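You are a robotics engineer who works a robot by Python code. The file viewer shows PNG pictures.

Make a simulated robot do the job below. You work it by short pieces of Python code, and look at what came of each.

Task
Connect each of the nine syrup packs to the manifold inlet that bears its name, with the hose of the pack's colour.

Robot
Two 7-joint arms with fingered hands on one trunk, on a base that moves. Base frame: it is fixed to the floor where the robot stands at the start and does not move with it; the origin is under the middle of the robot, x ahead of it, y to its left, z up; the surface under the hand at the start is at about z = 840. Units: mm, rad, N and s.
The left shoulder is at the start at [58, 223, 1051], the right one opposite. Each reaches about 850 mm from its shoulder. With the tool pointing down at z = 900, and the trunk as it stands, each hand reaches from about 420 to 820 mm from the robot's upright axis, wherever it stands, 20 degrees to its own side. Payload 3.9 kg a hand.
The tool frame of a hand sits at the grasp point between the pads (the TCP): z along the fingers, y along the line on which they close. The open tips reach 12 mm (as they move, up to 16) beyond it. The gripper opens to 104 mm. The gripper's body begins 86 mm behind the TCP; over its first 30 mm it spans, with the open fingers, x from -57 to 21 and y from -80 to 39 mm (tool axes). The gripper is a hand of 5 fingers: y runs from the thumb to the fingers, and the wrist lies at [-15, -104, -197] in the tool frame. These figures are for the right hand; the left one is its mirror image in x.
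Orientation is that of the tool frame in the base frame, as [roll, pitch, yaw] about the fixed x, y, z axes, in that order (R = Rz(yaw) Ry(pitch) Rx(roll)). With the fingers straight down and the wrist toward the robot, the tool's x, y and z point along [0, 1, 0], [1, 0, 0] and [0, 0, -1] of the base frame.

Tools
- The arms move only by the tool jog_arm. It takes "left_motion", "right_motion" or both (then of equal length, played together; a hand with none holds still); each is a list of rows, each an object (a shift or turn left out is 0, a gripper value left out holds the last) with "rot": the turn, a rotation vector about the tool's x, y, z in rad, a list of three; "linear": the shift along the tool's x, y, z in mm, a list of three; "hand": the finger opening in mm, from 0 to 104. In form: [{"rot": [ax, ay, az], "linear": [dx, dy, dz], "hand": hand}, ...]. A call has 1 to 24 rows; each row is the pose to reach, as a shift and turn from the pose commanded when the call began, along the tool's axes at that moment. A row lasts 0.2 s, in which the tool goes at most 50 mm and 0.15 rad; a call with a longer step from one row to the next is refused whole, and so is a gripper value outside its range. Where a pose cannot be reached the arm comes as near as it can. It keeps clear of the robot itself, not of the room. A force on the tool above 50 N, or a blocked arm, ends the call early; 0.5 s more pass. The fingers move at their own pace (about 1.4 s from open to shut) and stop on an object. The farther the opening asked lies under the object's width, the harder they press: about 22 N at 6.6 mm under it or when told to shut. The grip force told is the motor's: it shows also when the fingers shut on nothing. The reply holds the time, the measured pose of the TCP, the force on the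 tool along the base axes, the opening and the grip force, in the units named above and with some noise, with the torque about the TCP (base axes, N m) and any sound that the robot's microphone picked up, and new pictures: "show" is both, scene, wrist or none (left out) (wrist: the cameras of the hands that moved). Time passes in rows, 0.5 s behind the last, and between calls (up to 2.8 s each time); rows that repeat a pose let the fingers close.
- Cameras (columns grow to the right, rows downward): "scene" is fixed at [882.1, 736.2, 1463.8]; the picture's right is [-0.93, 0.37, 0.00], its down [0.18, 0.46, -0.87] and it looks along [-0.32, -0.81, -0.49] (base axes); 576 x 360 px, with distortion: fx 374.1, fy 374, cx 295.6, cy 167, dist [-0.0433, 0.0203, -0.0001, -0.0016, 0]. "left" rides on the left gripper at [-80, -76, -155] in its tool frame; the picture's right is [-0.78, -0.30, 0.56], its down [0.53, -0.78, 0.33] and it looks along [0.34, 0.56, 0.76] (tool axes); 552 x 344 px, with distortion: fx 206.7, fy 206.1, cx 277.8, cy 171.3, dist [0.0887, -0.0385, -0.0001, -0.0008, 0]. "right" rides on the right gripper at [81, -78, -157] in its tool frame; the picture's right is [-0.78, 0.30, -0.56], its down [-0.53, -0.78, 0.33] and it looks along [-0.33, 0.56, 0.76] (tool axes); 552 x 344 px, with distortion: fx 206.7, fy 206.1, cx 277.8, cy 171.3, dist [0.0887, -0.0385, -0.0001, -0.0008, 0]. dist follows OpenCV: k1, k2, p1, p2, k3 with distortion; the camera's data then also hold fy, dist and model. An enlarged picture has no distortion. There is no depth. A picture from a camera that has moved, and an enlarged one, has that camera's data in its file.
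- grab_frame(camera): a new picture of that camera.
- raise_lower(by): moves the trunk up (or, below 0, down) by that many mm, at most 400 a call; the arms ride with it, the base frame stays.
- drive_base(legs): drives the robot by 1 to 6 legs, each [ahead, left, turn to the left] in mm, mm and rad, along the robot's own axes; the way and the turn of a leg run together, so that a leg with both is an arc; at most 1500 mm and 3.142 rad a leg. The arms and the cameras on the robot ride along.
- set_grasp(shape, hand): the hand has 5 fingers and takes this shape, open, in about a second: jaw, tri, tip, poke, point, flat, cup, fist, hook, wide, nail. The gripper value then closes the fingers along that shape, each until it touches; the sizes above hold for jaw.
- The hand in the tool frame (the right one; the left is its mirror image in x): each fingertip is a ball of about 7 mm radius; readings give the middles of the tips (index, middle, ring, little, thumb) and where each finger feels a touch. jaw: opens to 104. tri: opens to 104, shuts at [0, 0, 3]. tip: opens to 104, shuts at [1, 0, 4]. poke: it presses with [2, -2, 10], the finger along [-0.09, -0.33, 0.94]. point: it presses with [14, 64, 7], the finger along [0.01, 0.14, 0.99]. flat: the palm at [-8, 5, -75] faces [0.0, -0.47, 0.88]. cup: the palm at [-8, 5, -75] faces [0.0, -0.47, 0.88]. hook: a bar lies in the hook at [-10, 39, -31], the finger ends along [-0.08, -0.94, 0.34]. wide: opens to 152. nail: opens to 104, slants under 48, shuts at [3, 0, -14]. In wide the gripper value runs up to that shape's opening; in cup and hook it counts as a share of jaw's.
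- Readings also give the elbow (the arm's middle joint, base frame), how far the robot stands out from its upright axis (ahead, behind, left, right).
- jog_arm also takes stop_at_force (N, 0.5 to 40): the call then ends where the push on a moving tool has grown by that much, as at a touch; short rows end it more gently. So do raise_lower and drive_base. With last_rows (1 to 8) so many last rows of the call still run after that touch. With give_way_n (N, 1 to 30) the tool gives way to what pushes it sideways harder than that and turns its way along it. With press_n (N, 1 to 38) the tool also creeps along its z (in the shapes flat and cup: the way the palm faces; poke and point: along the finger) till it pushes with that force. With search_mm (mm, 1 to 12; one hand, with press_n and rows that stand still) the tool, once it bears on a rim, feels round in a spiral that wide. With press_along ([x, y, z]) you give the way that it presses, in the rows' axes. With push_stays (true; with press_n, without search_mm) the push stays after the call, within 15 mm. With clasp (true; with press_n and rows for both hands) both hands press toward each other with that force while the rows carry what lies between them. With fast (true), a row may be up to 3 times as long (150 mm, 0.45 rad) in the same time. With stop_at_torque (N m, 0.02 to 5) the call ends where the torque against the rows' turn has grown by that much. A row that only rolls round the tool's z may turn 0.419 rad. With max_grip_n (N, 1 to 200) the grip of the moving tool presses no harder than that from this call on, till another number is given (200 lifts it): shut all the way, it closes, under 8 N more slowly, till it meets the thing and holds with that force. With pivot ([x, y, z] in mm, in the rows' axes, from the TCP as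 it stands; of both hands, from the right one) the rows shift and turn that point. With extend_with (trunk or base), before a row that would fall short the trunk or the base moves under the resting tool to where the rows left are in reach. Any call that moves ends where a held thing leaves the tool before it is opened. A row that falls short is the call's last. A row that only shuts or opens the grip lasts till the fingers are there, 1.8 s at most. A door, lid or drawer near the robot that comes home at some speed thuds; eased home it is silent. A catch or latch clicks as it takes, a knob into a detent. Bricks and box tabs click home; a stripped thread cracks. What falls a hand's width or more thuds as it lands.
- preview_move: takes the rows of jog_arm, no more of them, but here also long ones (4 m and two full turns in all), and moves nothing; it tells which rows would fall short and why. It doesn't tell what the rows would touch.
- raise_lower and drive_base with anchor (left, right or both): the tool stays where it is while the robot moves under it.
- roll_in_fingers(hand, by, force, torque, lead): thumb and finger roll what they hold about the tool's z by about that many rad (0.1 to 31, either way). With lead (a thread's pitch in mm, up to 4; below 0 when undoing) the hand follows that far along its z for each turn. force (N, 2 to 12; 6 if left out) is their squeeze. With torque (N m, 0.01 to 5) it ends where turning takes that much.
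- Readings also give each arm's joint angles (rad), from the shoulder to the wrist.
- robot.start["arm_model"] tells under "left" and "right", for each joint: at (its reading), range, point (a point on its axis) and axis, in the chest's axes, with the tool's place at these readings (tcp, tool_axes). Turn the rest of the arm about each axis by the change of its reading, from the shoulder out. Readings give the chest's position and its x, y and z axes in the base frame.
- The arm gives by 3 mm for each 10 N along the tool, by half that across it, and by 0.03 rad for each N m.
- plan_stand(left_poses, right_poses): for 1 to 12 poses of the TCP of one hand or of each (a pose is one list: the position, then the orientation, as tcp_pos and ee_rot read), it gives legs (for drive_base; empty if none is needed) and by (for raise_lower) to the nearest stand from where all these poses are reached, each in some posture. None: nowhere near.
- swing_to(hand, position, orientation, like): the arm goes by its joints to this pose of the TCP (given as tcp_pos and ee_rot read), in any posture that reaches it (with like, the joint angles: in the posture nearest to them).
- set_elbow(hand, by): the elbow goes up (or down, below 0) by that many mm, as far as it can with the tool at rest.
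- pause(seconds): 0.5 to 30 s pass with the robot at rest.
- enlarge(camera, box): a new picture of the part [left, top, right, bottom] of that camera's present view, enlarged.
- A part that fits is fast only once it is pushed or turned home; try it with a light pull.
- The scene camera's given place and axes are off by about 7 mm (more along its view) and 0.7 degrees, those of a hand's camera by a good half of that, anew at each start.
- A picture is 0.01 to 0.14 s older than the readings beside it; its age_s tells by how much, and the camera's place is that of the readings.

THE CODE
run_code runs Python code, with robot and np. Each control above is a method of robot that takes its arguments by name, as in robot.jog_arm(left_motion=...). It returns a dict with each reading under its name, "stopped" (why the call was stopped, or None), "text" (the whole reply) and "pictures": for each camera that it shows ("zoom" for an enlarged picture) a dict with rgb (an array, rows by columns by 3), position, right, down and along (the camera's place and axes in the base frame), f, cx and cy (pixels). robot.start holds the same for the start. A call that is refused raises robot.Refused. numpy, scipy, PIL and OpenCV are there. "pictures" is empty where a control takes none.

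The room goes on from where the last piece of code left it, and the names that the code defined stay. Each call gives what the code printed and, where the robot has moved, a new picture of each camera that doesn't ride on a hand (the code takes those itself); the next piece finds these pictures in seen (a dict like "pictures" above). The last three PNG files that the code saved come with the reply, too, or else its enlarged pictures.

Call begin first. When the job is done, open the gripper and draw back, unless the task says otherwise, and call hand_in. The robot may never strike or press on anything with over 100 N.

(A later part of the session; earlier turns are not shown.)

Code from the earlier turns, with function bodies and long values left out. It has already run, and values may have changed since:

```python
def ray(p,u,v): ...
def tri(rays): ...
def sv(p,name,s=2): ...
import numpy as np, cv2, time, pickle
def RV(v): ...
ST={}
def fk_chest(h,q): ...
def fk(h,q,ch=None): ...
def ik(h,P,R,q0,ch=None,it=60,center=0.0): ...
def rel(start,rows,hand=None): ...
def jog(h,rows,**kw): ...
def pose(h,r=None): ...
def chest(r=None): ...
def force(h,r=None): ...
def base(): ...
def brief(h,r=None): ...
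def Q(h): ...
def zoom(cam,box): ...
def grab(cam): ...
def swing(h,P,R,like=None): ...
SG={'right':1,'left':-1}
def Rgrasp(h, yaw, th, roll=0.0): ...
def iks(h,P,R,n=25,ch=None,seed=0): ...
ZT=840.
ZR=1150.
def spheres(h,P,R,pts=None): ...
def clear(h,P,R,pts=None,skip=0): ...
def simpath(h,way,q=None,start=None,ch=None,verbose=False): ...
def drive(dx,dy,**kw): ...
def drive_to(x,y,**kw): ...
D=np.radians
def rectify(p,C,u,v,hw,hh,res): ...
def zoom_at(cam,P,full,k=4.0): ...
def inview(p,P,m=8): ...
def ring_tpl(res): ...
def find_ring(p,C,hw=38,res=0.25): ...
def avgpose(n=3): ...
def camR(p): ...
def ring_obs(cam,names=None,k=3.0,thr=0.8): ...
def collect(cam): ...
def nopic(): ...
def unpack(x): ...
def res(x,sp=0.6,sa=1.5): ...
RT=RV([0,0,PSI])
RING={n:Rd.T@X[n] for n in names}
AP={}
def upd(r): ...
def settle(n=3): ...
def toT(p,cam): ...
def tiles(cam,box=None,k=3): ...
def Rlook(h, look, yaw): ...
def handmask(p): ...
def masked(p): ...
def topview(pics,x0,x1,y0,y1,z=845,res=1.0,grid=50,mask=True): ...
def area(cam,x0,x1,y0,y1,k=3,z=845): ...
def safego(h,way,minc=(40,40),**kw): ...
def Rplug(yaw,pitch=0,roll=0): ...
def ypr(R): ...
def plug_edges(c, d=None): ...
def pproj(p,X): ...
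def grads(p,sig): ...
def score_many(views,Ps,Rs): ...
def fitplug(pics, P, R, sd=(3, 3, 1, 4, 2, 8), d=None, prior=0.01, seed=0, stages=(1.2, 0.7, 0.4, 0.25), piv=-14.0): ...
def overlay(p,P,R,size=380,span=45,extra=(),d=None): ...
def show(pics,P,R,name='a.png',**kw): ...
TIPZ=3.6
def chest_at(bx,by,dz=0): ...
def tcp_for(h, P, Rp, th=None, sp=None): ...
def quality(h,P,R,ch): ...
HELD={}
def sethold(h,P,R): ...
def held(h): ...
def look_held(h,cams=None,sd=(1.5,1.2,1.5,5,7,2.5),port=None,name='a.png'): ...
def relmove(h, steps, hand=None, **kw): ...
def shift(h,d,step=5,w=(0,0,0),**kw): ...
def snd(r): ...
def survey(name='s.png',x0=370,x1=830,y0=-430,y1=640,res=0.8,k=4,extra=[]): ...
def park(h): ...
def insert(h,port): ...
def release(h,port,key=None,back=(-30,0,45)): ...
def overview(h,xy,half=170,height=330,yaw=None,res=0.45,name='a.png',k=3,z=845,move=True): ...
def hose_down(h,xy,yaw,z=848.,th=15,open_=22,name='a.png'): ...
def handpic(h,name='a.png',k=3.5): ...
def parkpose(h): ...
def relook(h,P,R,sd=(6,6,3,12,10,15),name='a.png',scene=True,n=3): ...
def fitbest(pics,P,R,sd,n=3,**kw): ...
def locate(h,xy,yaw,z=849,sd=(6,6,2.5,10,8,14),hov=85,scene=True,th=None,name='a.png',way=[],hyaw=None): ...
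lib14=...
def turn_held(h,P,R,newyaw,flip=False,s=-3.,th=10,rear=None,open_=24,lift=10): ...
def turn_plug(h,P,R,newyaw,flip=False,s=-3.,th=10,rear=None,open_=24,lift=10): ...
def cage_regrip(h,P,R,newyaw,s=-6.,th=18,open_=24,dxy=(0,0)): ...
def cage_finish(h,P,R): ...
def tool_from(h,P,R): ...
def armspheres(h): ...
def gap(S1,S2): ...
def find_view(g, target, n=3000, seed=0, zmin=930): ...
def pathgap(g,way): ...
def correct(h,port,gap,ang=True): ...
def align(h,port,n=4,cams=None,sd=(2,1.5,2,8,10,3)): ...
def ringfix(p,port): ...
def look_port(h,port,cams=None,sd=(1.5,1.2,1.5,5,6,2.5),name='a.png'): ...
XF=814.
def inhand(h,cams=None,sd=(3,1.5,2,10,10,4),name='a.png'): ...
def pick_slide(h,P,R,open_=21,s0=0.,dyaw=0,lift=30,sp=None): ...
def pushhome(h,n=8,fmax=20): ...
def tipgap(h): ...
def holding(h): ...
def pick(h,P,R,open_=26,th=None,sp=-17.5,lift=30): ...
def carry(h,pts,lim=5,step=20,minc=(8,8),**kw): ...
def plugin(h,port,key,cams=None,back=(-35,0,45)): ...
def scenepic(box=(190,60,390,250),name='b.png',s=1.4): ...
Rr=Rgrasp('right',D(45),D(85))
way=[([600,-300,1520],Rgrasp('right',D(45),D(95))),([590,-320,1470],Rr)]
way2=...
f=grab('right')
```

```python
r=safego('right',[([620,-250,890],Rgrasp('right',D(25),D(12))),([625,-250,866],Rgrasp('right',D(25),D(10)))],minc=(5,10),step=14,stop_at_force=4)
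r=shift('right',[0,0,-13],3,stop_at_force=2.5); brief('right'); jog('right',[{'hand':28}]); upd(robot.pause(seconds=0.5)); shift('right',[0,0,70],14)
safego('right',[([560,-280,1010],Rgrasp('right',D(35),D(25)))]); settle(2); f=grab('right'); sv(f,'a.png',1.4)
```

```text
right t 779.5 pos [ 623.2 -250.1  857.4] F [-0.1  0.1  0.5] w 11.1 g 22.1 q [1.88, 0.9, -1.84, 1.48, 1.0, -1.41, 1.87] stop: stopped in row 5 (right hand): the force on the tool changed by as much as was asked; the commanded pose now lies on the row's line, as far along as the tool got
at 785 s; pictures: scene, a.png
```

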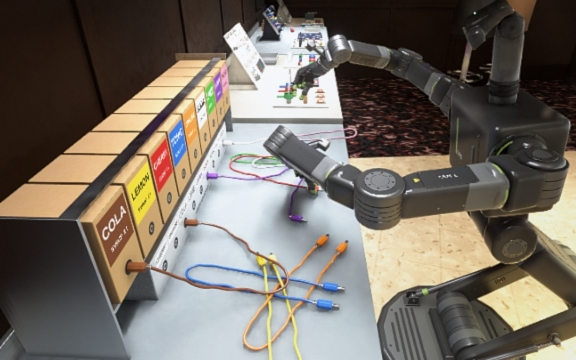

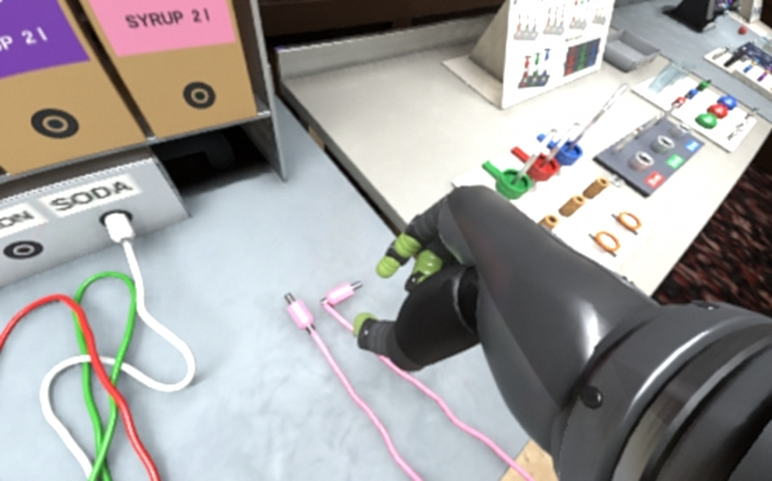

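```python
park('right')
w1=[([520,190,930],Rgrasp('left',D(-180),D(15))),([560,250,1080],Rgrasp('left',D(-140),D(30))),([600,260,1250],Rgrasp('left',D(-80),D(55)))]
w2=[([600,250,1400],Rgrasp('left',D(-55),D(80)))]; w3=[([590,230,1530],Rgrasp('left',D(-45),D(95)))]
print(simpath('left',w1+w2+w3),pathgap('left',w1+w2+w3))
r=safego('left',w1,minc=(5,20),step=16,astep=0.1,stop_at_force=4); brief('left'); scenepic((200,90,370,240),'a.png',1.2)
if not r['bad']: r=safego('left',w2,step=16,astep=0.1,stop_at_force=4); brief('left'); scenepic((200,90,370,240),'b.png',1.2)
```

```text
(array([ 2.226,  0.201, -0.669,  1.135,  0.548, -1.325,  2.1  ]), 0.0, 0.45, array([ 31, 152])) 378
left t 806.9 pos [ 600.1  260.6 1249.7] F [ 0.2 -0.7 -0.7] w 11.6 g 10.0 q [2.32, 0.74, -1.55, 1.4, 1.85, -0.96, 1.28] stop: None
left t 814.0 pos [ 599.7  250.4 1399.2] F [ 0.3 -0.1  0.1] w 11.0 g 21.9 q [2.59, 0.64, -1.68, 1.43, 1.39, -0.85, 2.2] stop: None
at 814 s; pictures: scene, a.png, b.png
```

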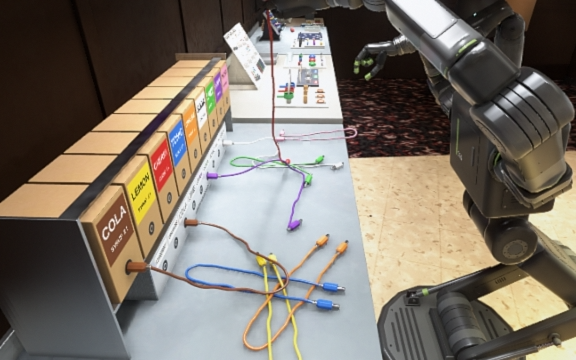

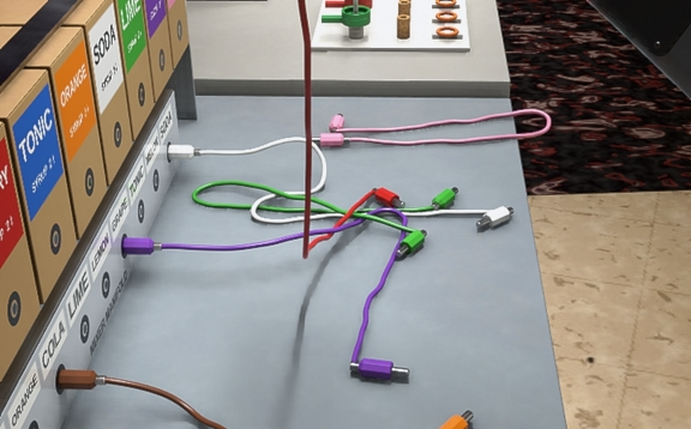

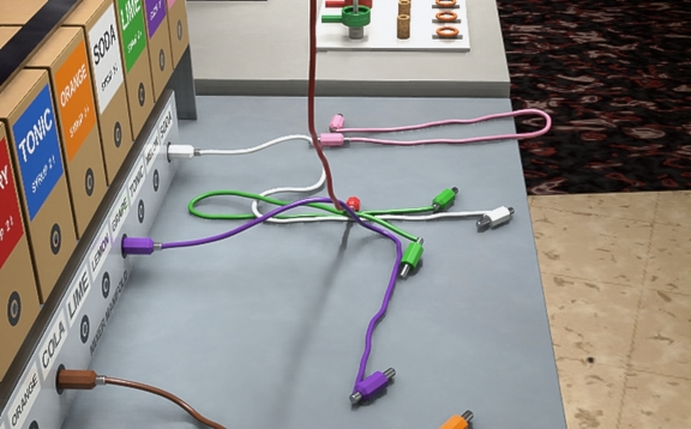

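```python
r=safego('left',[([600,220,1490],Rgrasp('left',D(-45),D(92)))],step=10,astep=0.1,stop_at_force=4); upd(robot.pause(seconds=2)); brief('left'); scenepic((200,90,370,240),'a.png',1.2)
```

```text
left t 820.5 pos [ 600.2  219.7 1490.4] F [-0.1  0.4 -1.4] w 10.5 g 21.8 q [2.66, 0.43, -1.66, 1.24, 1.15, -0.94, 2.53] stop: None
at 821 s; pictures: scene, a.png
```

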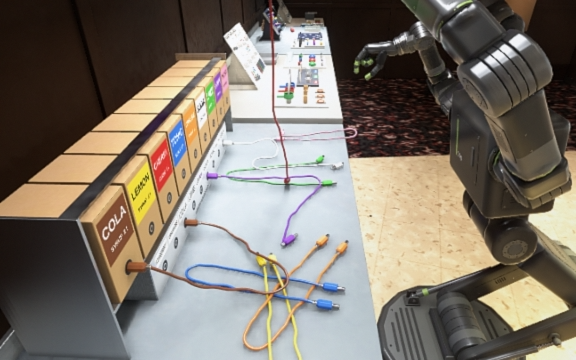

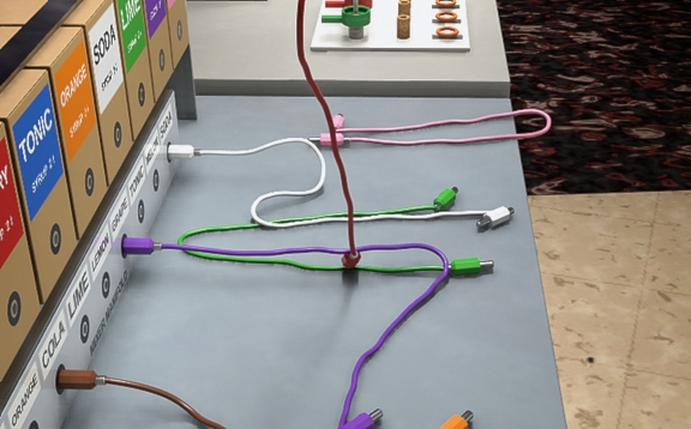

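```python
w1=[([590,200,1535],Rgrasp('left',D(-45),D(95))),([480,50,1535],Rgrasp('left',D(-65),D(95)))]
w2=[([470,50,1470],Rgrasp('left',D(-65),D(90))),([455,170,1340],Rgrasp('left',D(-70),D(70))),([460,270,1190],Rgrasp('left',D(-80),D(50))),([495,230,1040],Rgrasp('left',D(-90),D(30))),([500,90,900],Rgrasp('left',D(-90),D(10)))]
print(simpath('left',w1+w2),pathgap('left',w1+w2))
r=safego('left',w1,step=8,astep=0.06,stop_at_force=4); upd(robot.pause(seconds=4)); brief('left'); scenepic((200,90,370,240),'a.png',1.2)
```

```text
(array([ 1.821,  0.264, -1.582,  1.811,  1.015, -1.408,  1.659]), 0.0, 0.37, array([ 47, 258])) 263
left t 837.1 pos [ 480.9   50.3 1535.9] F [-0.1 -0.3 -1.3] w 11.4 g 10.1 q [2.67, 0.21, -1.39, 1.19, 1.24, -0.95, 2.52] stop: None
at 837 s; pictures: scene, a.png
```

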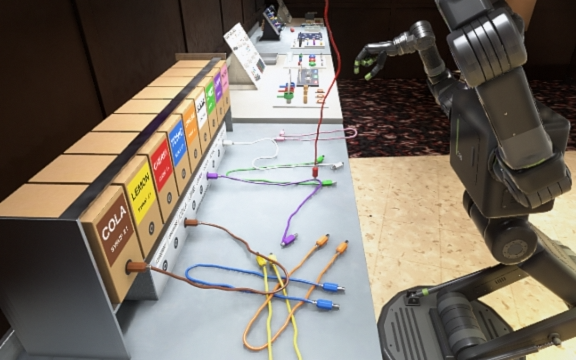

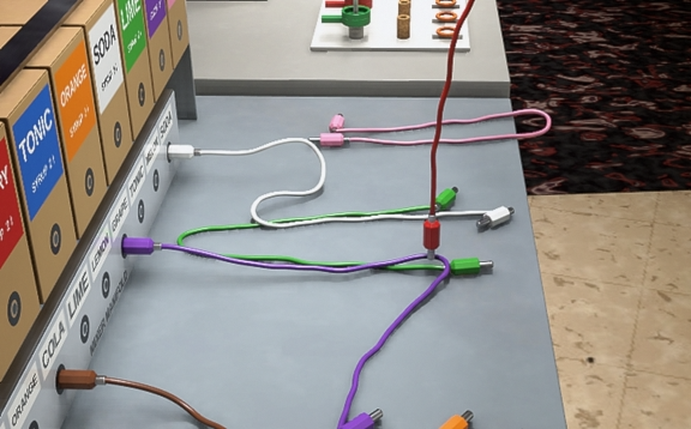

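```python
w1=[([620,130,1535],Rgrasp('left',D(-60),D(95)))]
w2=[([630,135,1470],Rgrasp('left',D(-60),D(90))),([720,160,1340],Rgrasp('left',D(-60),D(75))),([720,240,1190],Rgrasp('left',D(-70),D(55))),([660,260,1040],Rgrasp('left',D(-80),D(35))),([620,210,900],Rgrasp('left',D(-90),D(10)))]
print(simpath('left',w1+w2),pathgap('left',w1+w2))
r=safego('left',w1,step=8,astep=0.06,stop_at_force=4); upd(robot.pause(seconds=3))
r=safego('left',w2,minc=(20,20),step=14,astep=0.08,stop_at_force=4); brief('left'); settle(1)
f=grab('left'); sv(np.hstack([f['rgb'],zoom('scene',[200,130,370,240])['rgb'][:344]]),'a.png',1.1)
```

```text
(array([ 1.662,  0.478, -1.386,  1.533,  1.02 , -1.268,  1.138]), 0.0, 0.44, array([47, 69])) 388
left t 878.5 pos [619.2 213.1 901.2] F [-0.4 -0.3 -0.7] w 11.8 g 10.1 q [1.96, 0.48, -1.82, 1.55, 1.24, -1.01, 1.27] stop: None
at 879 s; pictures: scene, a.png
```

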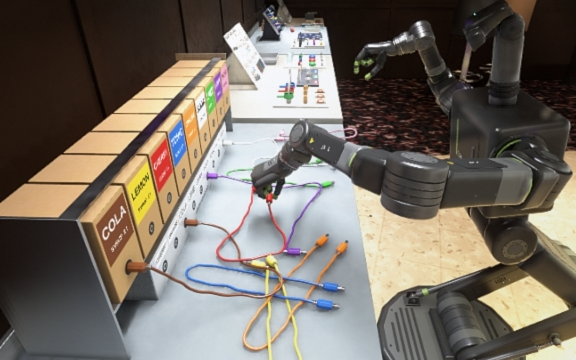

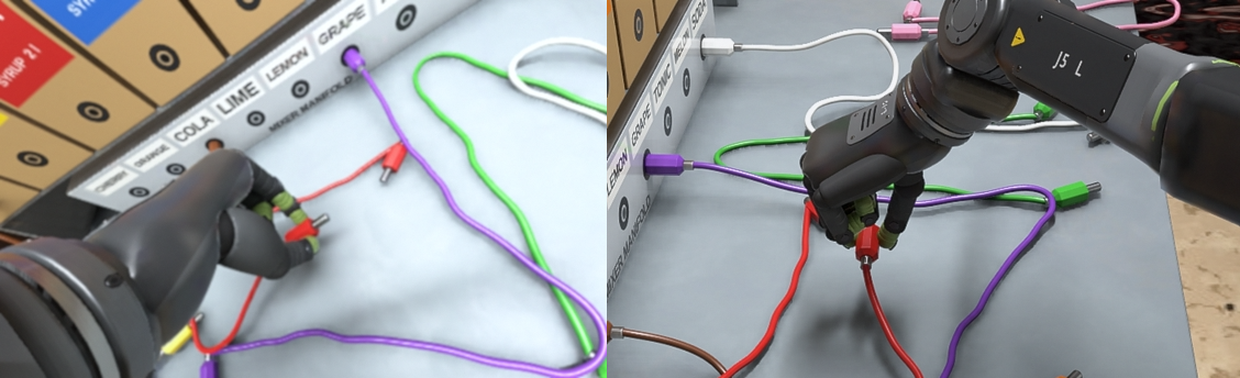

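```python
r=safego('left',[([620,140,872],Rgrasp('left',D(-90),D(5)))],minc=(5,10),step=12,stop_at_force=4)
r=shift('left',[0,0,-18],3,stop_at_force=2.5); brief('left'); jog('left',[{'hand':28}]); upd(robot.pause(seconds=0.5)); shift('left',[0,0,90],14)
park('left'); v=survey(res=0.9)
```

```text
left t 884.4 pos [622.5 139.5 853.3] F [-0.5 -0.2  0.4] w 11.8 g 9.8 q [1.89, 0.24, -1.86, 1.4, 1.15, -1.06, 1.38] stop: None
at 894 s; pictures: scene, s.png
```

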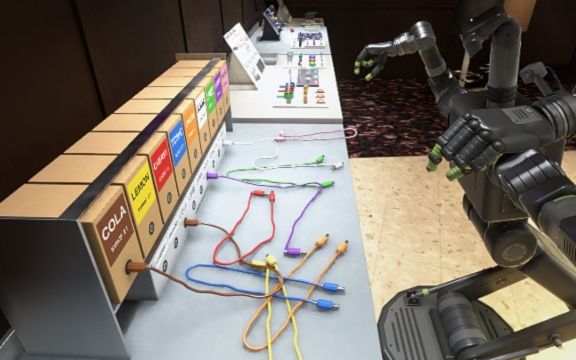

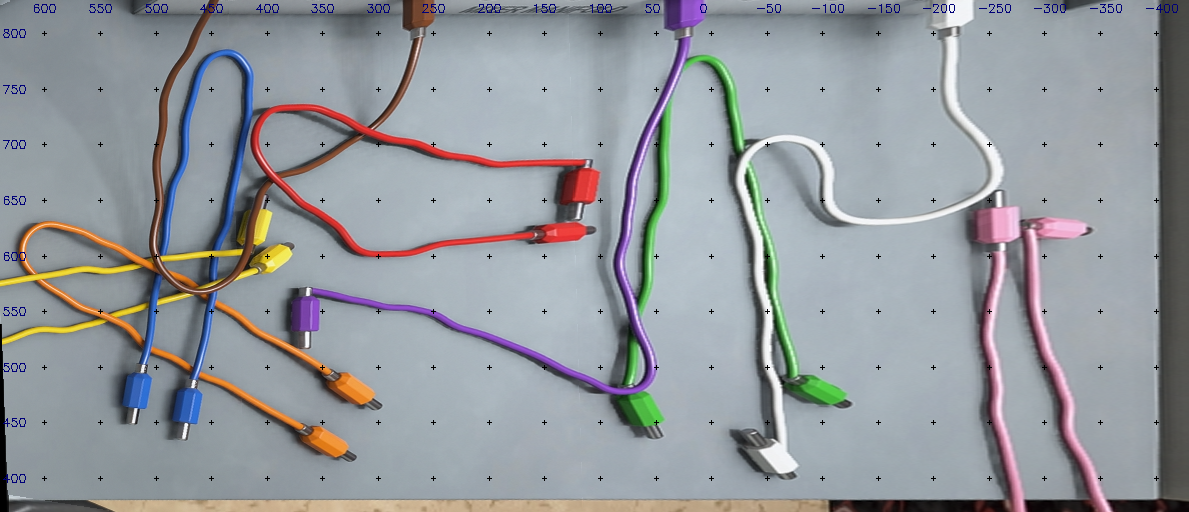

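```python
r=drive_to(40,100); print(base(),r['stopped'])
P,R,sc,pics=locate('right',[630,-256],5)
```

```text
[ 43.196 101.64   -0.003] None
plug [ 642.2 -248.2  848.2] [ 2.6  0.3 -5.5] [0.4, 0.38]
at 900 s; pictures: scene, a.png
```

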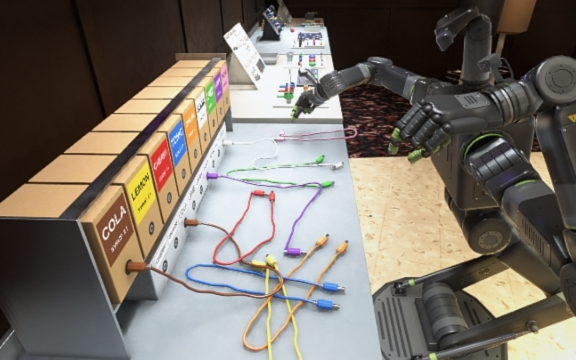

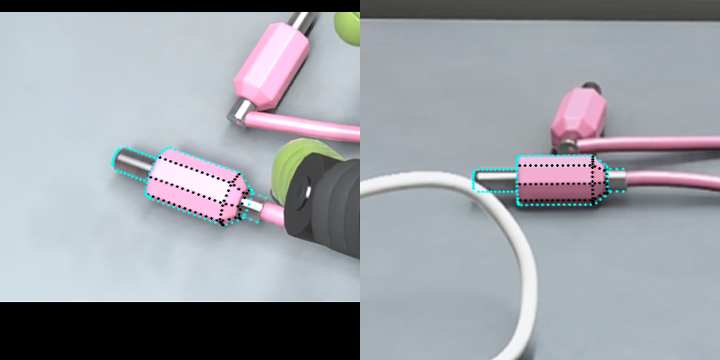

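```python
port=RING['m_melon']
if pick('right',P,R,open_=23) and carry('right',[(670,-240,960,0)]):
    r=drive_to(50,250); print(base(),r['stopped'])
    if carry('right',[(750,port[1],930,0),(789,port[1],port[2],0)]): ok=plugin('right',port,'m_melon')
```

```text
down [-2.1  1.4  1.7] [-1.2 -0.2  1.6] None
 grip 26.0 12.4 9.7 [[0.0, 7.8, 4.1], None, None, None, [0.5, -9.8, 2.5]]
 lifted [-0.8 -0.5 -0.4] 26.0
right t 913.3 pos [ 649.1 -238.7  963.8] F [0.8 0.4 0. ] w 12.6 g 9.7 q [1.9, 0.87, -1.57, 1.78, 0.83, -1.82, 2.54] stop: None
[ 48.74  246.661  -0.001] None
right t 922.2 pos [768.6 -65.5 883.9] F [ 0.5  0.  -0.2] w 12.6 g 10.5 q [1.74, 0.58, -1.61, 1.26, 0.71, -1.56, 2.48] stop: None
 tip-port [-13.1   1.9   2.7] ypr [ 0.4  2.8 -2.7] [0.36, 0.29] [(0.9, 0.95), (0.3, 0.93)] tilt 36.0
 tip-port [-6.8 -0.1  0.9] ypr [-0.2  0.9 -0.5] [0.36, 0.32] [(0.3, 0.94), (0.3, 0.94)] tilt 33.2
 entered 5.7 [-3.2  0.5  0.1] []
 pushed 17.2 [-9.8  0.9 -0.6] ['heard: snap']
 pull test [ 3.4  0.4 -1.4] [-1.6  1.4 -0.8]
 seated [1.  0.4 0.3] [0.5 0.5 0.2] [0.33, 0.34]
at 941 s; pictures: scene, a.png, b.png
```

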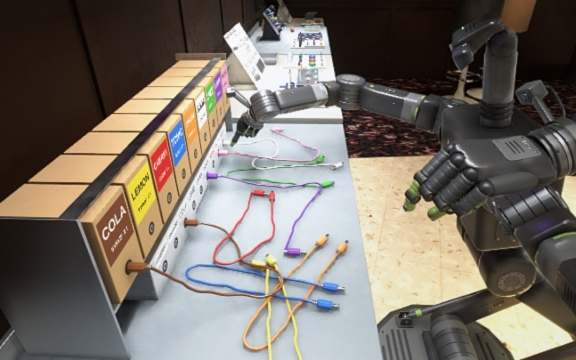

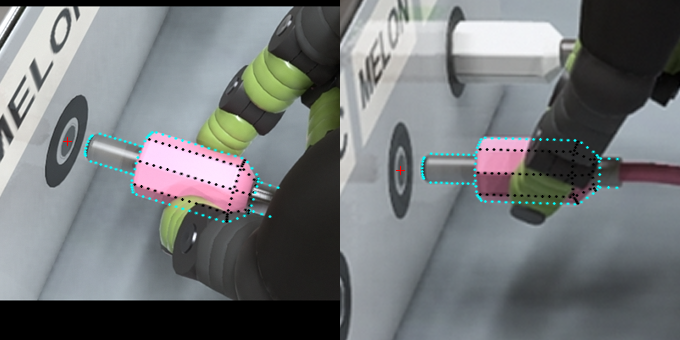

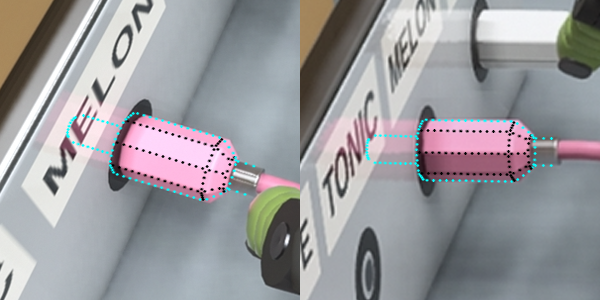

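```python
shift('right',[-60,0,80],20); r=drive_to(40,80); print(base())
v=overview('right',[600,-190],220,420,res=0.62,yaw=80)
```

```text
[39.384 84.539  0.001]
at 948 s; pictures: scene, a.png
```

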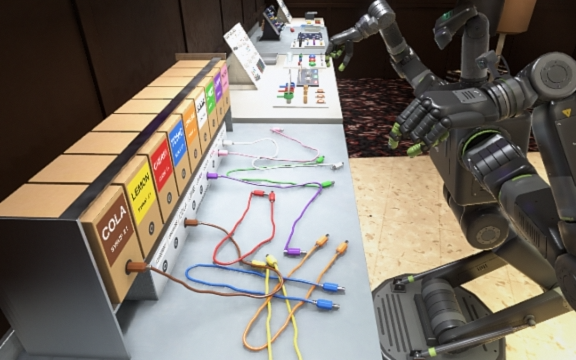

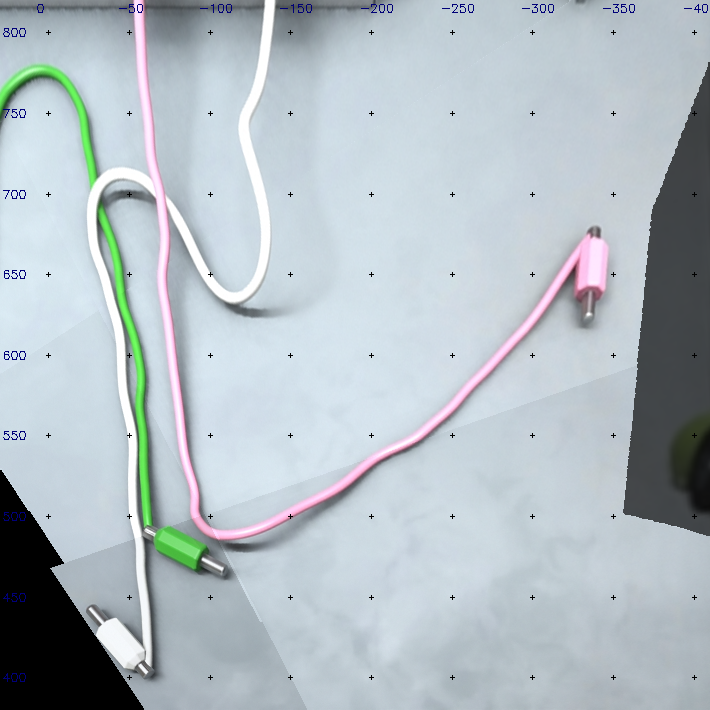

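```python
safego('right',[([560,-280,1120],Rgrasp('right',D(30),D(30)))]); settle(2)
n1=zoom('right',[300,30,552,187]); n2=zoom('scene',[255,35,345,115]); sv(n1,'a.png',1.5); sv(n2,'b.png',1.5)
```

```text
at 951 s; pictures: scene, a.png, b.png
```

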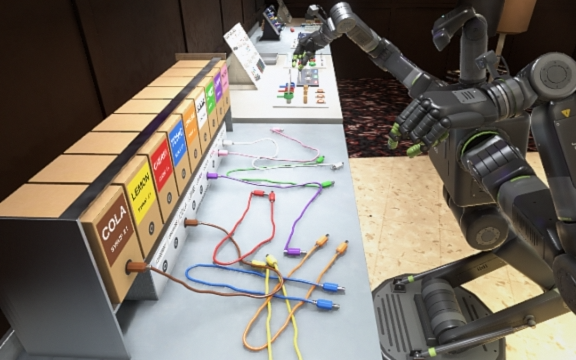

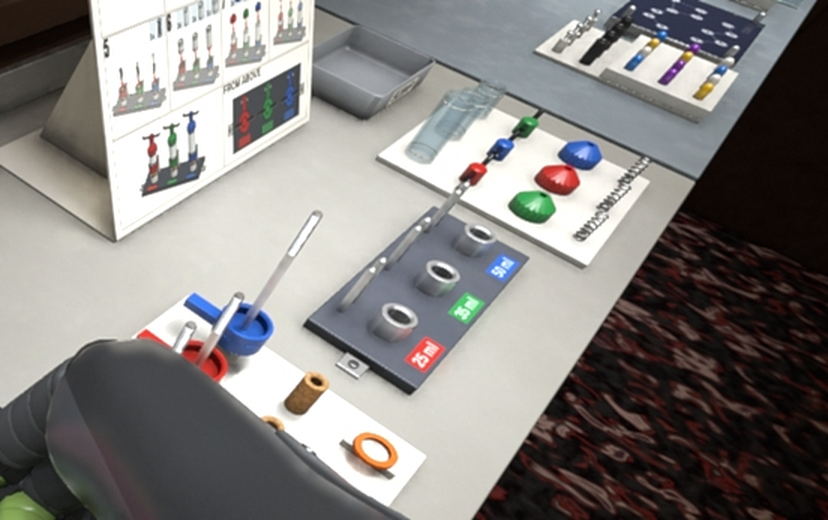

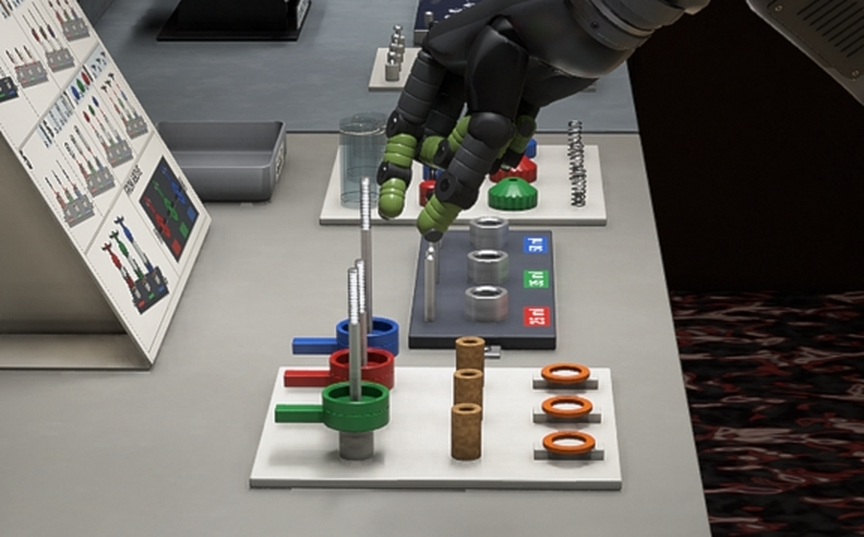

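```python
for a,b in [((318,214),(365,180)),((239,296),(360,262)),((191,325),(352,270)),((117,238),(150,366))]:
    print(tri([ray(n1,a[0]/1.5,a[1]/1.5),ray(n2,b[0]/1.5,b[1]/1.5)]))
G=np.array([640,-335,852.])
for bx,by in [(60,0),(60,-80),(70,-150)]:
    o=[]
    for hy,G in [(-5,[640,-335]),(45,[650,-362]),(90,[675,-372]),(135,[700,-362]),(180,[710,-338])]:
        m,q,pts=quality('right',np.r_[G,860.],Rgrasp('right',D(hy),0),chest_at(bx,by)); o.append((hy,round(m,2),None if pts is None else pts[3].round().tolist()))
    print(bx,by,o)
```

```text
(array([ 614.202, -750.741, 1015.72 ]), [0.005983406048266779, 0.00598340604838578])
(array([ 613.964, -671.652,  979.076]), [0.035005589676436064, 0.03500558967641305])
(array([ 614.351, -596.559,  994.562]), [0.43422363768624467, 0.4342236376860581])
(array([ 785.23 , -809.099,  860.327]), [0.7186271684111636, 0.7186271684109463])
60 0 [(-5, 0.19, [389.0, -399.0, 1112.0]), (45, 0.48, [322.0, -479.0, 1054.0]), (90, 0.93, [290.0, -500.0, 1034.0]), (135, 0.8, [337.0, -464.0, 1018.0]), (180, -1, None)]
60 -80 [(-5, 0.19, [414.0, -425.0, 1127.0]), (45, 0.41, [361.0, -522.0, 1070.0]), (90, 0.86, [322.0, -558.0, 1034.0]), (135, 0.88, [349.0, -533.0, 1018.0]), (180, 0.35, [424.0, -424.0, 1031.0])]
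70 -150 [(-5, 0.19, [437.0, -445.0, 1139.0]), (45, 0.36, [401.0, -551.0, 1089.0]), (90, 0.78, [360.0, -604.0, 1037.0]), (135, 0.93, [372.0, -590.0, 1020.0]), (180, 0.46, [430.0, -499.0, 1016.0])]
at 951 s; pictures: none, as the robot has not moved
```

```python
lib22=r'''
def clear(h,P,R,pts=None,skip=0):
    S=spheres(h,P,R,pts)[skip:]
    dt=min(c[2]-r-ZT for c,r in S)
    dr=min(np.hypot(max(XF-c[0],0),max(c[2]-ZR,0))-r for c,r in S)
    dn=min(np.linalg.norm([max(440-c[0],0),max(c[1]+560,0),max(c[2]-1020,0)])-r for c,r in S)-30
    return round(float(dt)),round(float(min(dr,dn)))
'''+lib14.replace('L=40+s','L=36+s').replace('r1+40*','r1+36*')
open('lib22.py','w').write(lib22); exec(lib22)
r=drive_to(60,-80); print(base(),r['stopped'])
P,R,sc,pics=locate('right',[652,-336],175,th=D(10),hyaw=0)
```

```text
[ 58.127 -80.798  -0.004] None
plug [ 635.8 -334.5  847. ] [176.4  -2.3  -0.6] [0.42, 0.36]
at 956 s; pictures: scene, a.png
```

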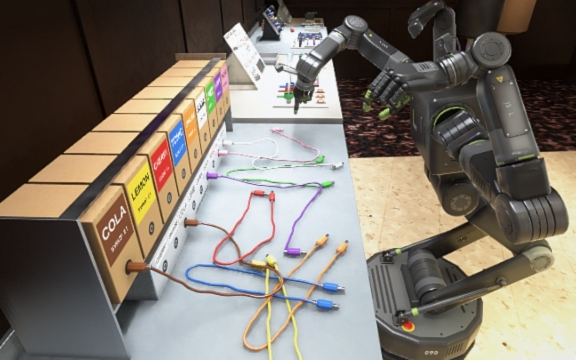

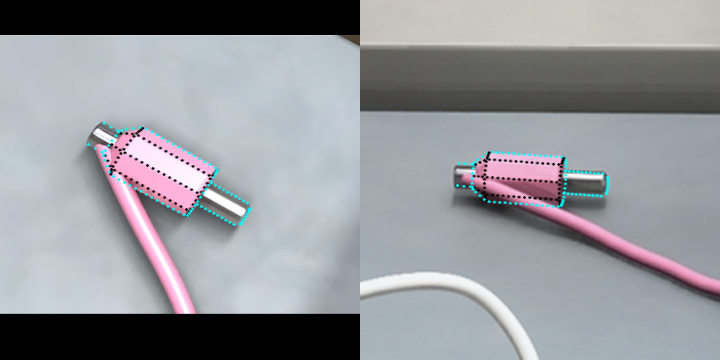

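```python
out=turn_plug('right',P,R,350,flip=True,s=9.,th=0,open_=15,lift=3,rear=[662,-322])
safego('right',[(pose('right')[0]+[-40,0,50],Rgrasp('right',D(150),D(5))),(np.array([630,-320,960.]),Rgrasp('right',D(70),D(20)))],step=45,astep=0.14)
P,R,sc,pics=relook('right',*out,sd=(8,8,2,12,6,25))
```

```text
grip 2.7 [-0.3 -1.   0.6] [[1.5, 2.8, 3.9], None, None, None, [0.2, -4.2, 2.9]]
Traceback (most recent call last):
  File "code109", line 2, in <module>
    out=turn_plug('right',P,R,350,flip=True,s=9.,th=0,open_=15,lift=3,rear=[662,-322])
AssertionError: (0.0, array([  4, -29]))
at 962 s; pictures: scene
```

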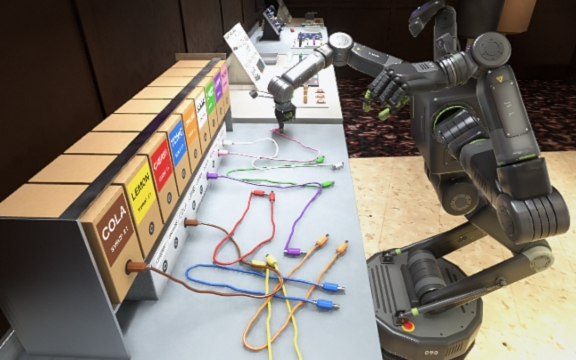

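```python
lib23=r'''
BOXES=[([590,-2000,0],[640,-585,1020]),([450,-2000,0],[1000,-520,915]),([380,-2000,0],[1000,-420,862]),([780,-1300,0],[1000,-800,1150])]
def clear(h,P,R,pts=None,skip=0):
    S=spheres(h,P,R,pts)[skip:]
    dt=min(c[2]-r-ZT for c,r in S)
    dr=min(np.hypot(max(XF-c[0],0),max(c[2]-ZR,0))-r for c,r in S)
    dn=min(np.linalg.norm(np.maximum(0,np.maximum(np.array(a)-c,c-np.array(b))))-r for c,r in S for a,b in BOXES)-15
    return round(float(dt)),round(float(min(dr,dn)))
'''
open('lib23.py','w').write(lib23); exec(lib23)
out=turn_held('right',P,R,350,flip=True,s=9.,th=0,open_=15,lift=3,rear=[662,-322]); print(RT.T@ST['right_elbow'])
safego('right',[(pose('right')[0]+[-40,0,50],Rgrasp('right',D(150),D(5))),(np.array([630,-320,960.]),Rgrasp('right',D(70),D(20)))],minc=(30,10),step=45,astep=0.14)
P,R,sc,pics=relook('right',*out,sd=(8,8,2,12,6,25))
```

```text
Traceback (most recent call last):
  File "code110", line 12, in <module>
    out=turn_held('right',P,R,350,flip=True,s=9.,th=0,open_=15,lift=3,rear=[662,-322]); print(RT.T@ST['right_elbow'])
AssertionError: (0.0, array([4, 1]))
at 962 s; pictures: none, as the robot has not moved
```

```python
way=[]
for dy in range(0,175,25):
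    Rn=Rgrasp('right',D(-3.6+dy),0); way.append((np.array([667,-328,848.6])+45*Rplug(D(176.4+dy))[:,0]-TIPZ*Rn[:,2]+[0,0,3],Rn))
q=Q('right')
for P_,R_ in way:
    q,e,m=ik('right',P_,R_,q,it=40,center=0.15); pts=fk('right',q)[2]; print(q.round(2),pts[3].round(),pts[5].round(),clear('right',P_,R_,pts))
print(robot.preview_move(right_motion=rel(pose('right'),way[1:]))['text'][:600])
```

```text
[ 2.04  0.45 -2.04  1.42  1.52 -1.81  2.5 ] [ 408. -428. 1131.] [ 614. -220. 1052.] (4, 31)
[ 1.99  0.63 -1.92  1.64  1.23 -1.72  2.16] [ 384. -482. 1112.] [ 573. -253. 1052.] (4, 16)
[ 1.87  0.81 -1.75  1.75  1.01 -1.56  1.72] [ 353. -528. 1080.] [ 550. -299. 1052.] (4, 4)
[ 1.74  0.94 -1.57  1.75  0.98 -1.31  1.21] [ 325. -556. 1052.] [ 549. -352. 1052.] (4, 2)
[ 1.64  0.97 -1.43  1.62  1.17 -1.08  0.6 ] [ 315. -563. 1035.] [ 570. -399. 1052.] (4, 9)
[ 1.57  0.9  -1.3   1.39  1.51 -1.04 -0.1 ] [ 331. -549. 1020.] [ 609. -434. 1052.] (4, 18)
[ 1.53  0.74 -1.14  1.07  1.73 -1.25 -0.74] [ 366. -510. 1006.] [ 659. -448. 1052.] (4, 18)
every row is in reach
right fingertips at the last pose, as now bent (base frame): [[508.0, -603.0, 851.0], [503.0, -616.0, 912.0], [511.0, -631.0, 919.0], [516.0, -641.0, 925.0], [495.0, -613.0, 853.0]]
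at 962 s; pictures: scene
```

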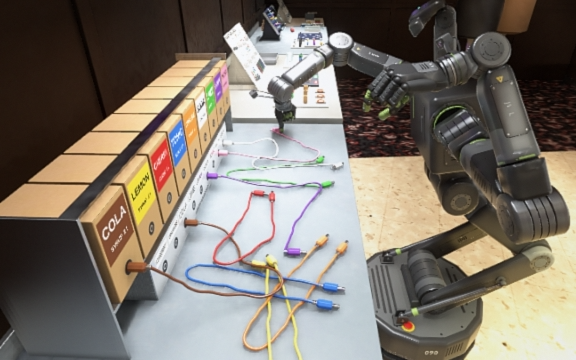

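```python
out=turn_held('right',P,R,350,flip=True,s=9.,th=0,open_=15,lift=3,rear=[655,-303]); print(RT.T@ST['right_elbow'])
safego('right',[(pose('right')[0]+[-40,0,50],Rgrasp('right',D(150),D(5))),(np.array([630,-320,960.]),Rgrasp('right',D(70),D(20)))],minc=(30,10),step=45,astep=0.14)
P,R,sc,pics=relook('right',*out,sd=(8,8,2,12,6,25))
```

```text
[ 398.745 -471.221 1086.5  ]
plug [ 687.7 -334.9  848.6] [-34.8   3.4  -0.2] [0.26, 0.26]
at 978 s; pictures: scene, a.png
```

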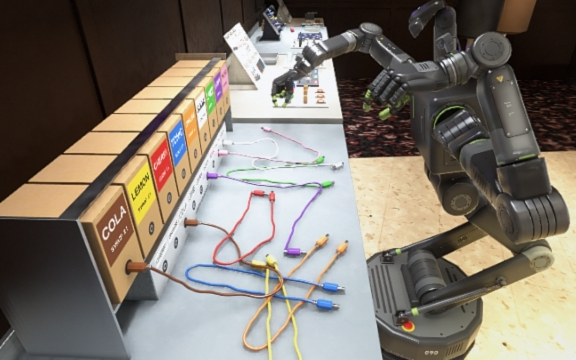

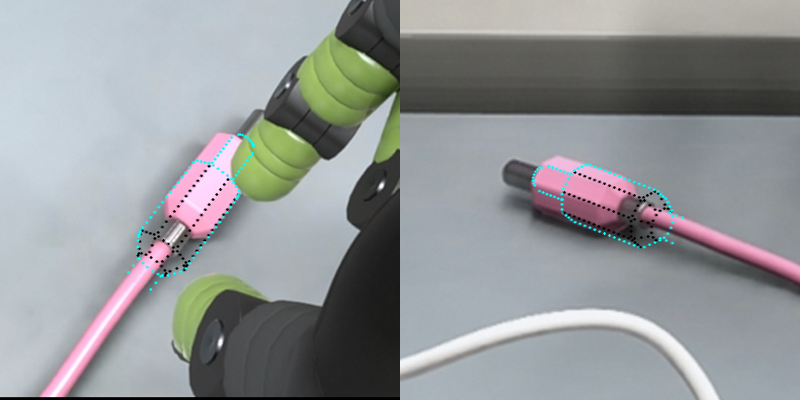

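```python
lib24=r'''
def chest_at(bx,by,hd=0,dz=0):
    Rz=RV([0,0,hd]); return np.array([bx,by,0])+Rz@np.array([23,1.5,1056.+dz]),Rz@RV([0,0.1695,0])
def drive_to(x,y,hd=0,**kw):
    b=base(); c,s=np.cos(b[2]),np.sin(b[2]); dx,dy=x-b[0],y-b[1]; legs=[]
    if abs(hd-b[2])<0.02: legs=[[c*dx+s*dy,-s*dx+c*dy,hd-b[2]]]
    elif abs(hd)<abs(b[2]): c,s=np.cos(hd),np.sin(hd); legs=[[0,0,hd-b[2]],[c*dx+s*dy,-s*dx+c*dy,0]]
    else: legs=[[c*dx+s*dy,-s*dx+c*dy,0],[0,0,hd-b[2]]]
    r=upd(robot.drive_base(legs=[[float(v) for v in l] for l in legs],**kw)); print(' base',base().round(2),r['stopped'] or ''); return r
def parkpose(h):
    b=base(); s=SG[h]; Rz=RV([0,0,b[2]]); o=np.r_[b[:2],0]
    return o+Rz@np.array([310,-s*400,1180.]),Rz@Rgrasp(h,D(s*70),D(15),D(-s*30))
def stands(h,poses,xs=(0,60),hds=(0,),ys=None,top=5):
    yc=np.mean([p[0][1] for p in poses]); s=SG[h]; out=[]
    for hd in hds:
        for bx in xs:
            for by in (ys if ys is not None else yc+s*np.arange(-100,651,75)):
                ch=chest_at(bx,by,D(hd)); ms=[]
                for P,R in poses:
                    m,q,pts=quality(h,P,R,ch)
                    if m>=0 and (clear(h,P,R,pts)[1]<0): m=-0.5
                    ms.append(m)
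                    if m<0: break
                out.append((round(min(ms),2),bx,round(by),hd))
    return sorted(out,reverse=True)[:top]
'''
open('lib24.py','w').write(lib24); exec(lib24)
shift('right',[-20,-50,0],20)
P,R,sc,pics=relook('right',np.array([700,-346,848.]),Rplug(D(-38)),sd=(6,4,1,12,3,8))
print(stands('right',[tcp_for('right',P,Rplug(D(ypr(R)[0])))],hds=(0,-20,-35),top=10))
```

```text
plug [ 697.9 -342.6  847.7] [-34.9   0.2   1.3] [0.43, 0.44]
[(0.45, 60, 318, 0), (0.45, 0, 243, 0), (0.33, 60, 243, -20), (0.33, 60, 168, -20), (0.25, 60, 243, 0), (0.25, 0, 168, 0), (0.18, 60, 93, -20), (0.14, 0, 93, 0), (0.12, 60, 168, 0), (0.11, 60, 18, -20)]
at 980 s; pictures: scene, a.png
```

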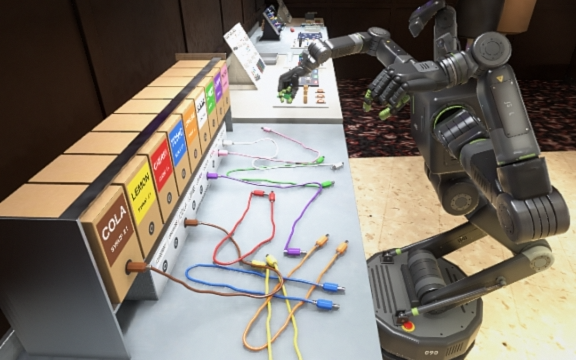

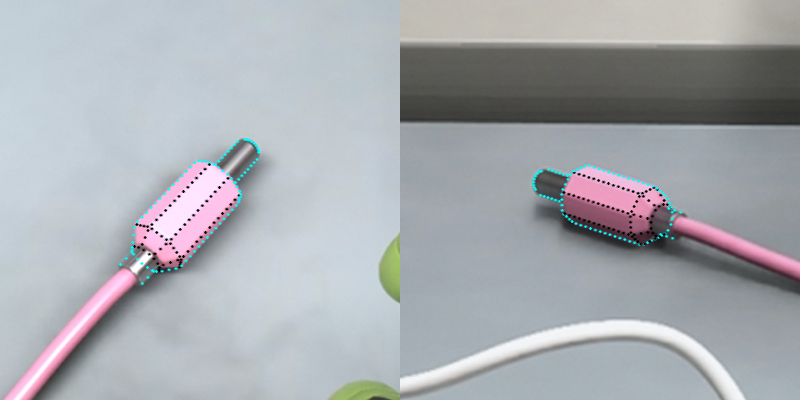

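```python
shift('right',[-20,0,60],20)
r=drive_to(20,240,anchor='right')
P,R,sc,pics=locate('right',(P-14*R[:,0])[:2],-35,sd=(3,3,1,8,3,5),hov=70,name='c.png')
port=RING['p_melon']
if pick('right',P,R) and carry('right',[(690,-300,980,-15),(690,-150,1000,0)]):
    r=drive_to(60,70)
    if carry('right',[(750,port[1],1000,0),(789,port[1],port[2],0)]): ok=plugin('right',port,'p_melon')
```

```text
base [ 19.4  236.86   0.  ] 
plug [ 698.3 -342.6  848. ] [-35.4  -0.4  -1.6] [0.43, 0.42]
 down [-1.4  0.9  1.1] [ 0.3 -0.3 -0.2] None
 grip 25.4 15.3 22.0 [[0.8, 9.7, 2.8], None, None, None, [0.0, -6.9, 1.7]]
 lifted [-0.8  0.4 -0.5] 25.4
right t 1013.5 pos [ 668.5 -149.6 1004.8] F [-0.5 -0.2  0.2] w 14.9 g 22.0 q [2.26, 0.83, -2.01, 1.56, 1.04, -1.54, 2.48] stop: None
 base [62.87 69.01  0.  ] 
right t 1020.3 pos [ 768.3 -261.8  998.2] F [ 1.1  0.3 -0.8] w 14.9 g 21.8 q [2.15, 0.58, -1.96, 1.28, 1.07, -1.51, 2.46] stop: None
 tip-port [-13.8   0.6   2.6] ypr [-0.9  3.8 -3.3] [0.37, 0.38] [(0.5, 0.96), (0.1, 0.86)] tilt 36.5
 tip-port [-6.8 -1.2  1. ] ypr [-1.4  1.2 -1.4] [0.36, 0.36] [(1.9, 0.95), (0.1, 0.85)] tilt 33.0
 tip-port [-7.1  0.2  0. ] ypr [-0.8  1.2 -0.6] [0.37, 0.37] [(0.7, 0.94), (0.2, 0.87)] tilt 33.0
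 entered 1.3 [-3.5  0.7  0. ] []
insert failed
 tip-port [-0.5  2.3 -1.9] ypr [ 3.3 -3.5 -2.8] [0.3, 0.31] [(0.6, 0.82), (0.3, 0.63)] tilt 32.5
at 1027 s; pictures: scene, c.png, a.png
```

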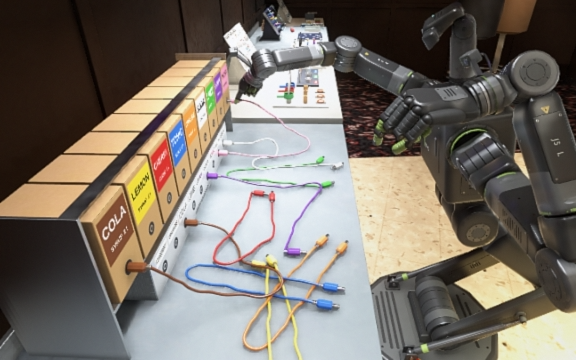

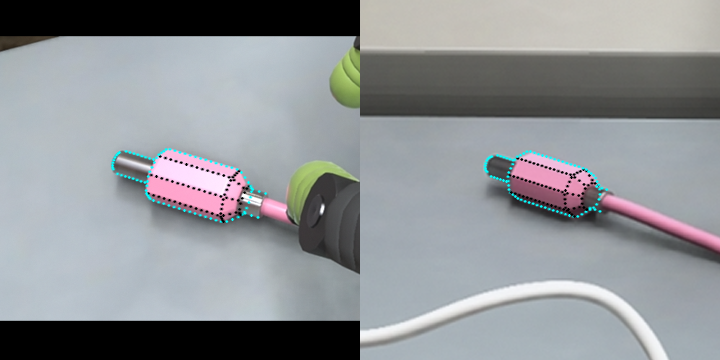

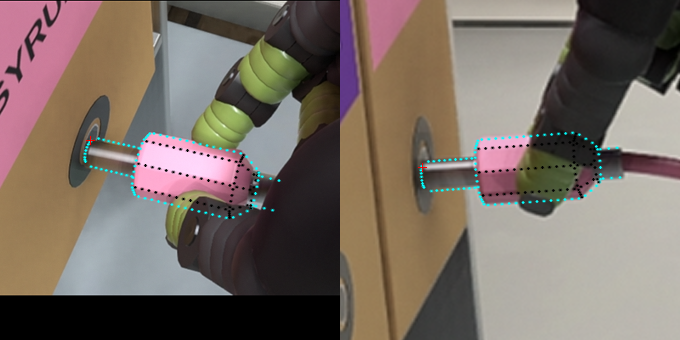

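```python
lib25=r'''
def fine(h,port,cams=None,gap=3.0,n=3):
    for i in range(n):
        settle(1); P,R,sc=look_port(h,port,cams); e=P+16*R[:,0]-port; y,p,_=ypr(R)
        if min(sc)<0.17: return False
        if np.hypot(e[1],e[2])<0.9 and e[0]>-gap-1.5: return True
        if i<n-1: correct(h,port,gap,ang=False)
    return np.hypot(e[1],e[2])<1.5
def plugin(h,port,key,cams=None,back=(-35,0,45),skip=False):
    Pe,Re=tool_from(h,port+[8,0,0],Rplug(0)); q,w,m,cl=simpath(h,[(Pe,Re)])
    if w>2 or q[3]<0.45: print('reach?',q,w); return False
    if not skip and not align(h,port,cams=cams): print('align failed'); return False
    for k in range(3):
        if k or skip:
            shift(h,[-5,0,0],2)
            if not fine(h,port,cams): print('fine failed'); return False
        INS['dep']=0
        if insert(h,port): release(h,port,key,back); return True
        if INS['dep']>=2.2: break
    print('insert failed'); settle(1); look_port(h,port,cams); return False
INS={}
def insert(h,port):
    P,R=held(h); gap=port[0]-(P+16*R[:,0])[0]; x0=AP[h][0].copy()
    r=shift(h,[gap+7,0,0],1.3,stop_at_force=5); settle(2); dep=AP[h][0][0]-x0[0]-gap; INS['dep']=dep
    print(' entered',round(dep,1),force(h).round(1),snd(r))
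    if dep<2.2: return False
    for i in range(9):
        r=shift(h,[3 if i<3 else 2,0,0],1.0,stop_at_force=14); dep=pose(h)[0][0]-x0[0]-gap; F=force(h)
        if snd(r) or F[0]<-20 or dep>21: break
    print(' pushed',round(dep,1),F.round(1),snd(r))
    return any('snap' in s for s in snd(r))
'''
open('lib25.py','w').write(lib25); exec(lib25)
ok=plugin('right',port,'p_melon',skip=True)
```

```text
tip-port [-0.6  0.6  2.1] ypr [1.8 4.3 2. ] [0.26, 0.31] [(0.6, 0.82), (0.2, 0.72)] tilt 32.5
 tip-port [-3.6 -1.2 -2.1] ypr [-1.1  1.3  1.3] [0.32, 0.35] [(1.1, 0.92), (0.2, 0.74)] tilt 32.4
 tip-port [-3.5 -0.5 -0.5] ypr [-1.9  0.7  0.9] [0.35, 0.34] [(0.7, 0.91), (0.1, 0.74)] tilt 32.4
 entered 1.1 [-6.1  0.5  0.6] []
 tip-port [-0.3 -1.6  1.8] ypr [-3.4  3.3  5.5] [0.27, 0.32] [(0.3, 0.79), (0.3, 0.69)] tilt 32.5
 tip-port [-5.6  3.5 -2.2] ypr [1.9 1.  4.9] [0.35, 0.36] [(1.0, 0.94), (0.1, 0.86)] tilt 32.5
 tip-port [-3.2  0.4  0.5] ypr [3.  1.8 2.1] [0.33, 0.34] [(0.9, 0.9), (0.1, 0.74)] tilt 32.5
 entered 5.8 [-4.3  0.1 -0.3] []
 pushed 19.6 [-20.4   1.3   0.6] []
insert failed
 tip-port [17.8  1.2  2.2] ypr [3.5 3.2 0.1] [0.23, 0.2] [(None, 0.48), (None, 0.55)] tilt 32.3
at 1050 s; pictures: scene, a.png
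```

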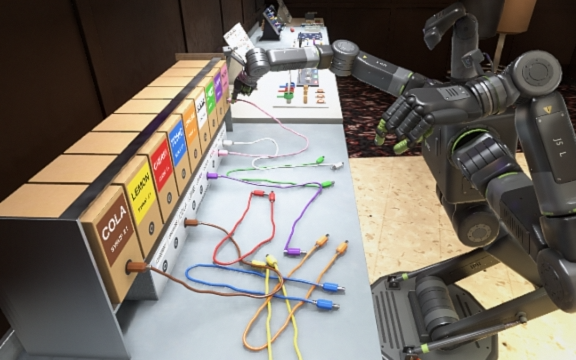

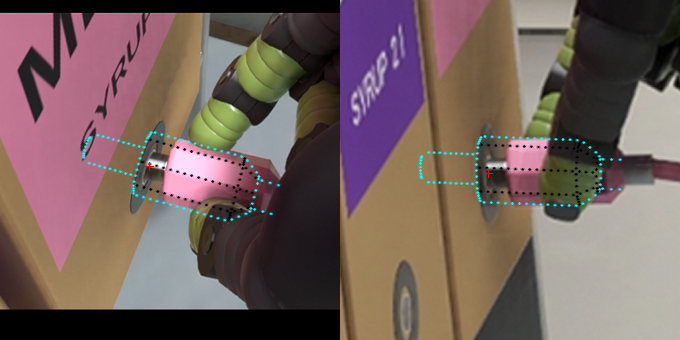

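```python
lib26=r'''
def pinch_point(h):
    t=np.array(ST[h+'_fingertips']); return AP[h][0]+AP[h][1]@(t[0]+t[4])/2
def pushhome(h,n=10,fmax=24):
    x0=pose(h)[0]; log=[]
    for i in range(n):
        r=shift(h,[2,0,0],1.0,stop_at_force=14); F=force(h); log.append((round(pose(h)[0][0]-x0[0],1),round(F[0],1)))
        if snd(r) or F[0]<-fmax: break
    print(' push',[(float(a),float(b)) for a,b in log],snd(r))
    return any('snap' in s for s in snd(r))
def regrip_push(h,port,cams=None,s=-29.):
    F=force(h); shift(h,[-(max(0,-F[0])*0.4),0,0],2); jog(h,[{'hand':22}]); settle(2)
    d=port+[-7+s,0,0]-pinch_point(h); shift(h,d,2.5,stop_at_force=5); settle(3)
    HELD[h]=(AP[h][1].T@(port-[7,0,0]-AP[h][0]),AP[h][1].T)
    P,R,sc=look_port(h,port,cams,sd=(2.5,0.7,0.7,12,2,2))
    if not(-9.5<P[0]-port[0]<-3): print('unexpected depth'); return False
    d=np.array([P[0]+s,port[1],port[2]])-pinch_point(h); print(' regrip',d.round(1))
    if np.linalg.norm(d)>1.2: shift(h,d,2)
    jog(h,[{'hand':0}]); settle(2); print(' grip',round(tipgap(h),1),force(h).round(1))
    return pushhome(h)
'''
open('lib26.py','w').write(lib26); exec(lib26)
ok=regrip_push('right',port)
if ok: release('right',port,'p_melon',(-35,0,45))
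```

```text
tip-port [ 9.2 -0.3 -0.4] ypr [-1.   0.6 -5. ] [0.35, 0.26] [(0.9, 0.72), (None, 0.62)] tilt 32.5
 regrip [-3.4 -0.4  1.8]
 grip 12.9 [-7.2 -1.3  0.2]
 push [(-0.1, -8.6), (1.6, -9.1)] ['heard: snap']
 pull test [ 3.1 -1.1  0.5] [-3.2  2.4 -1.4]
 seated [ 0.2  0.3 -0.5] [ -0.7   0.  -14. ] [0.4, 0.33]
at 1074 s; pictures: scene, a.png, b.png
```

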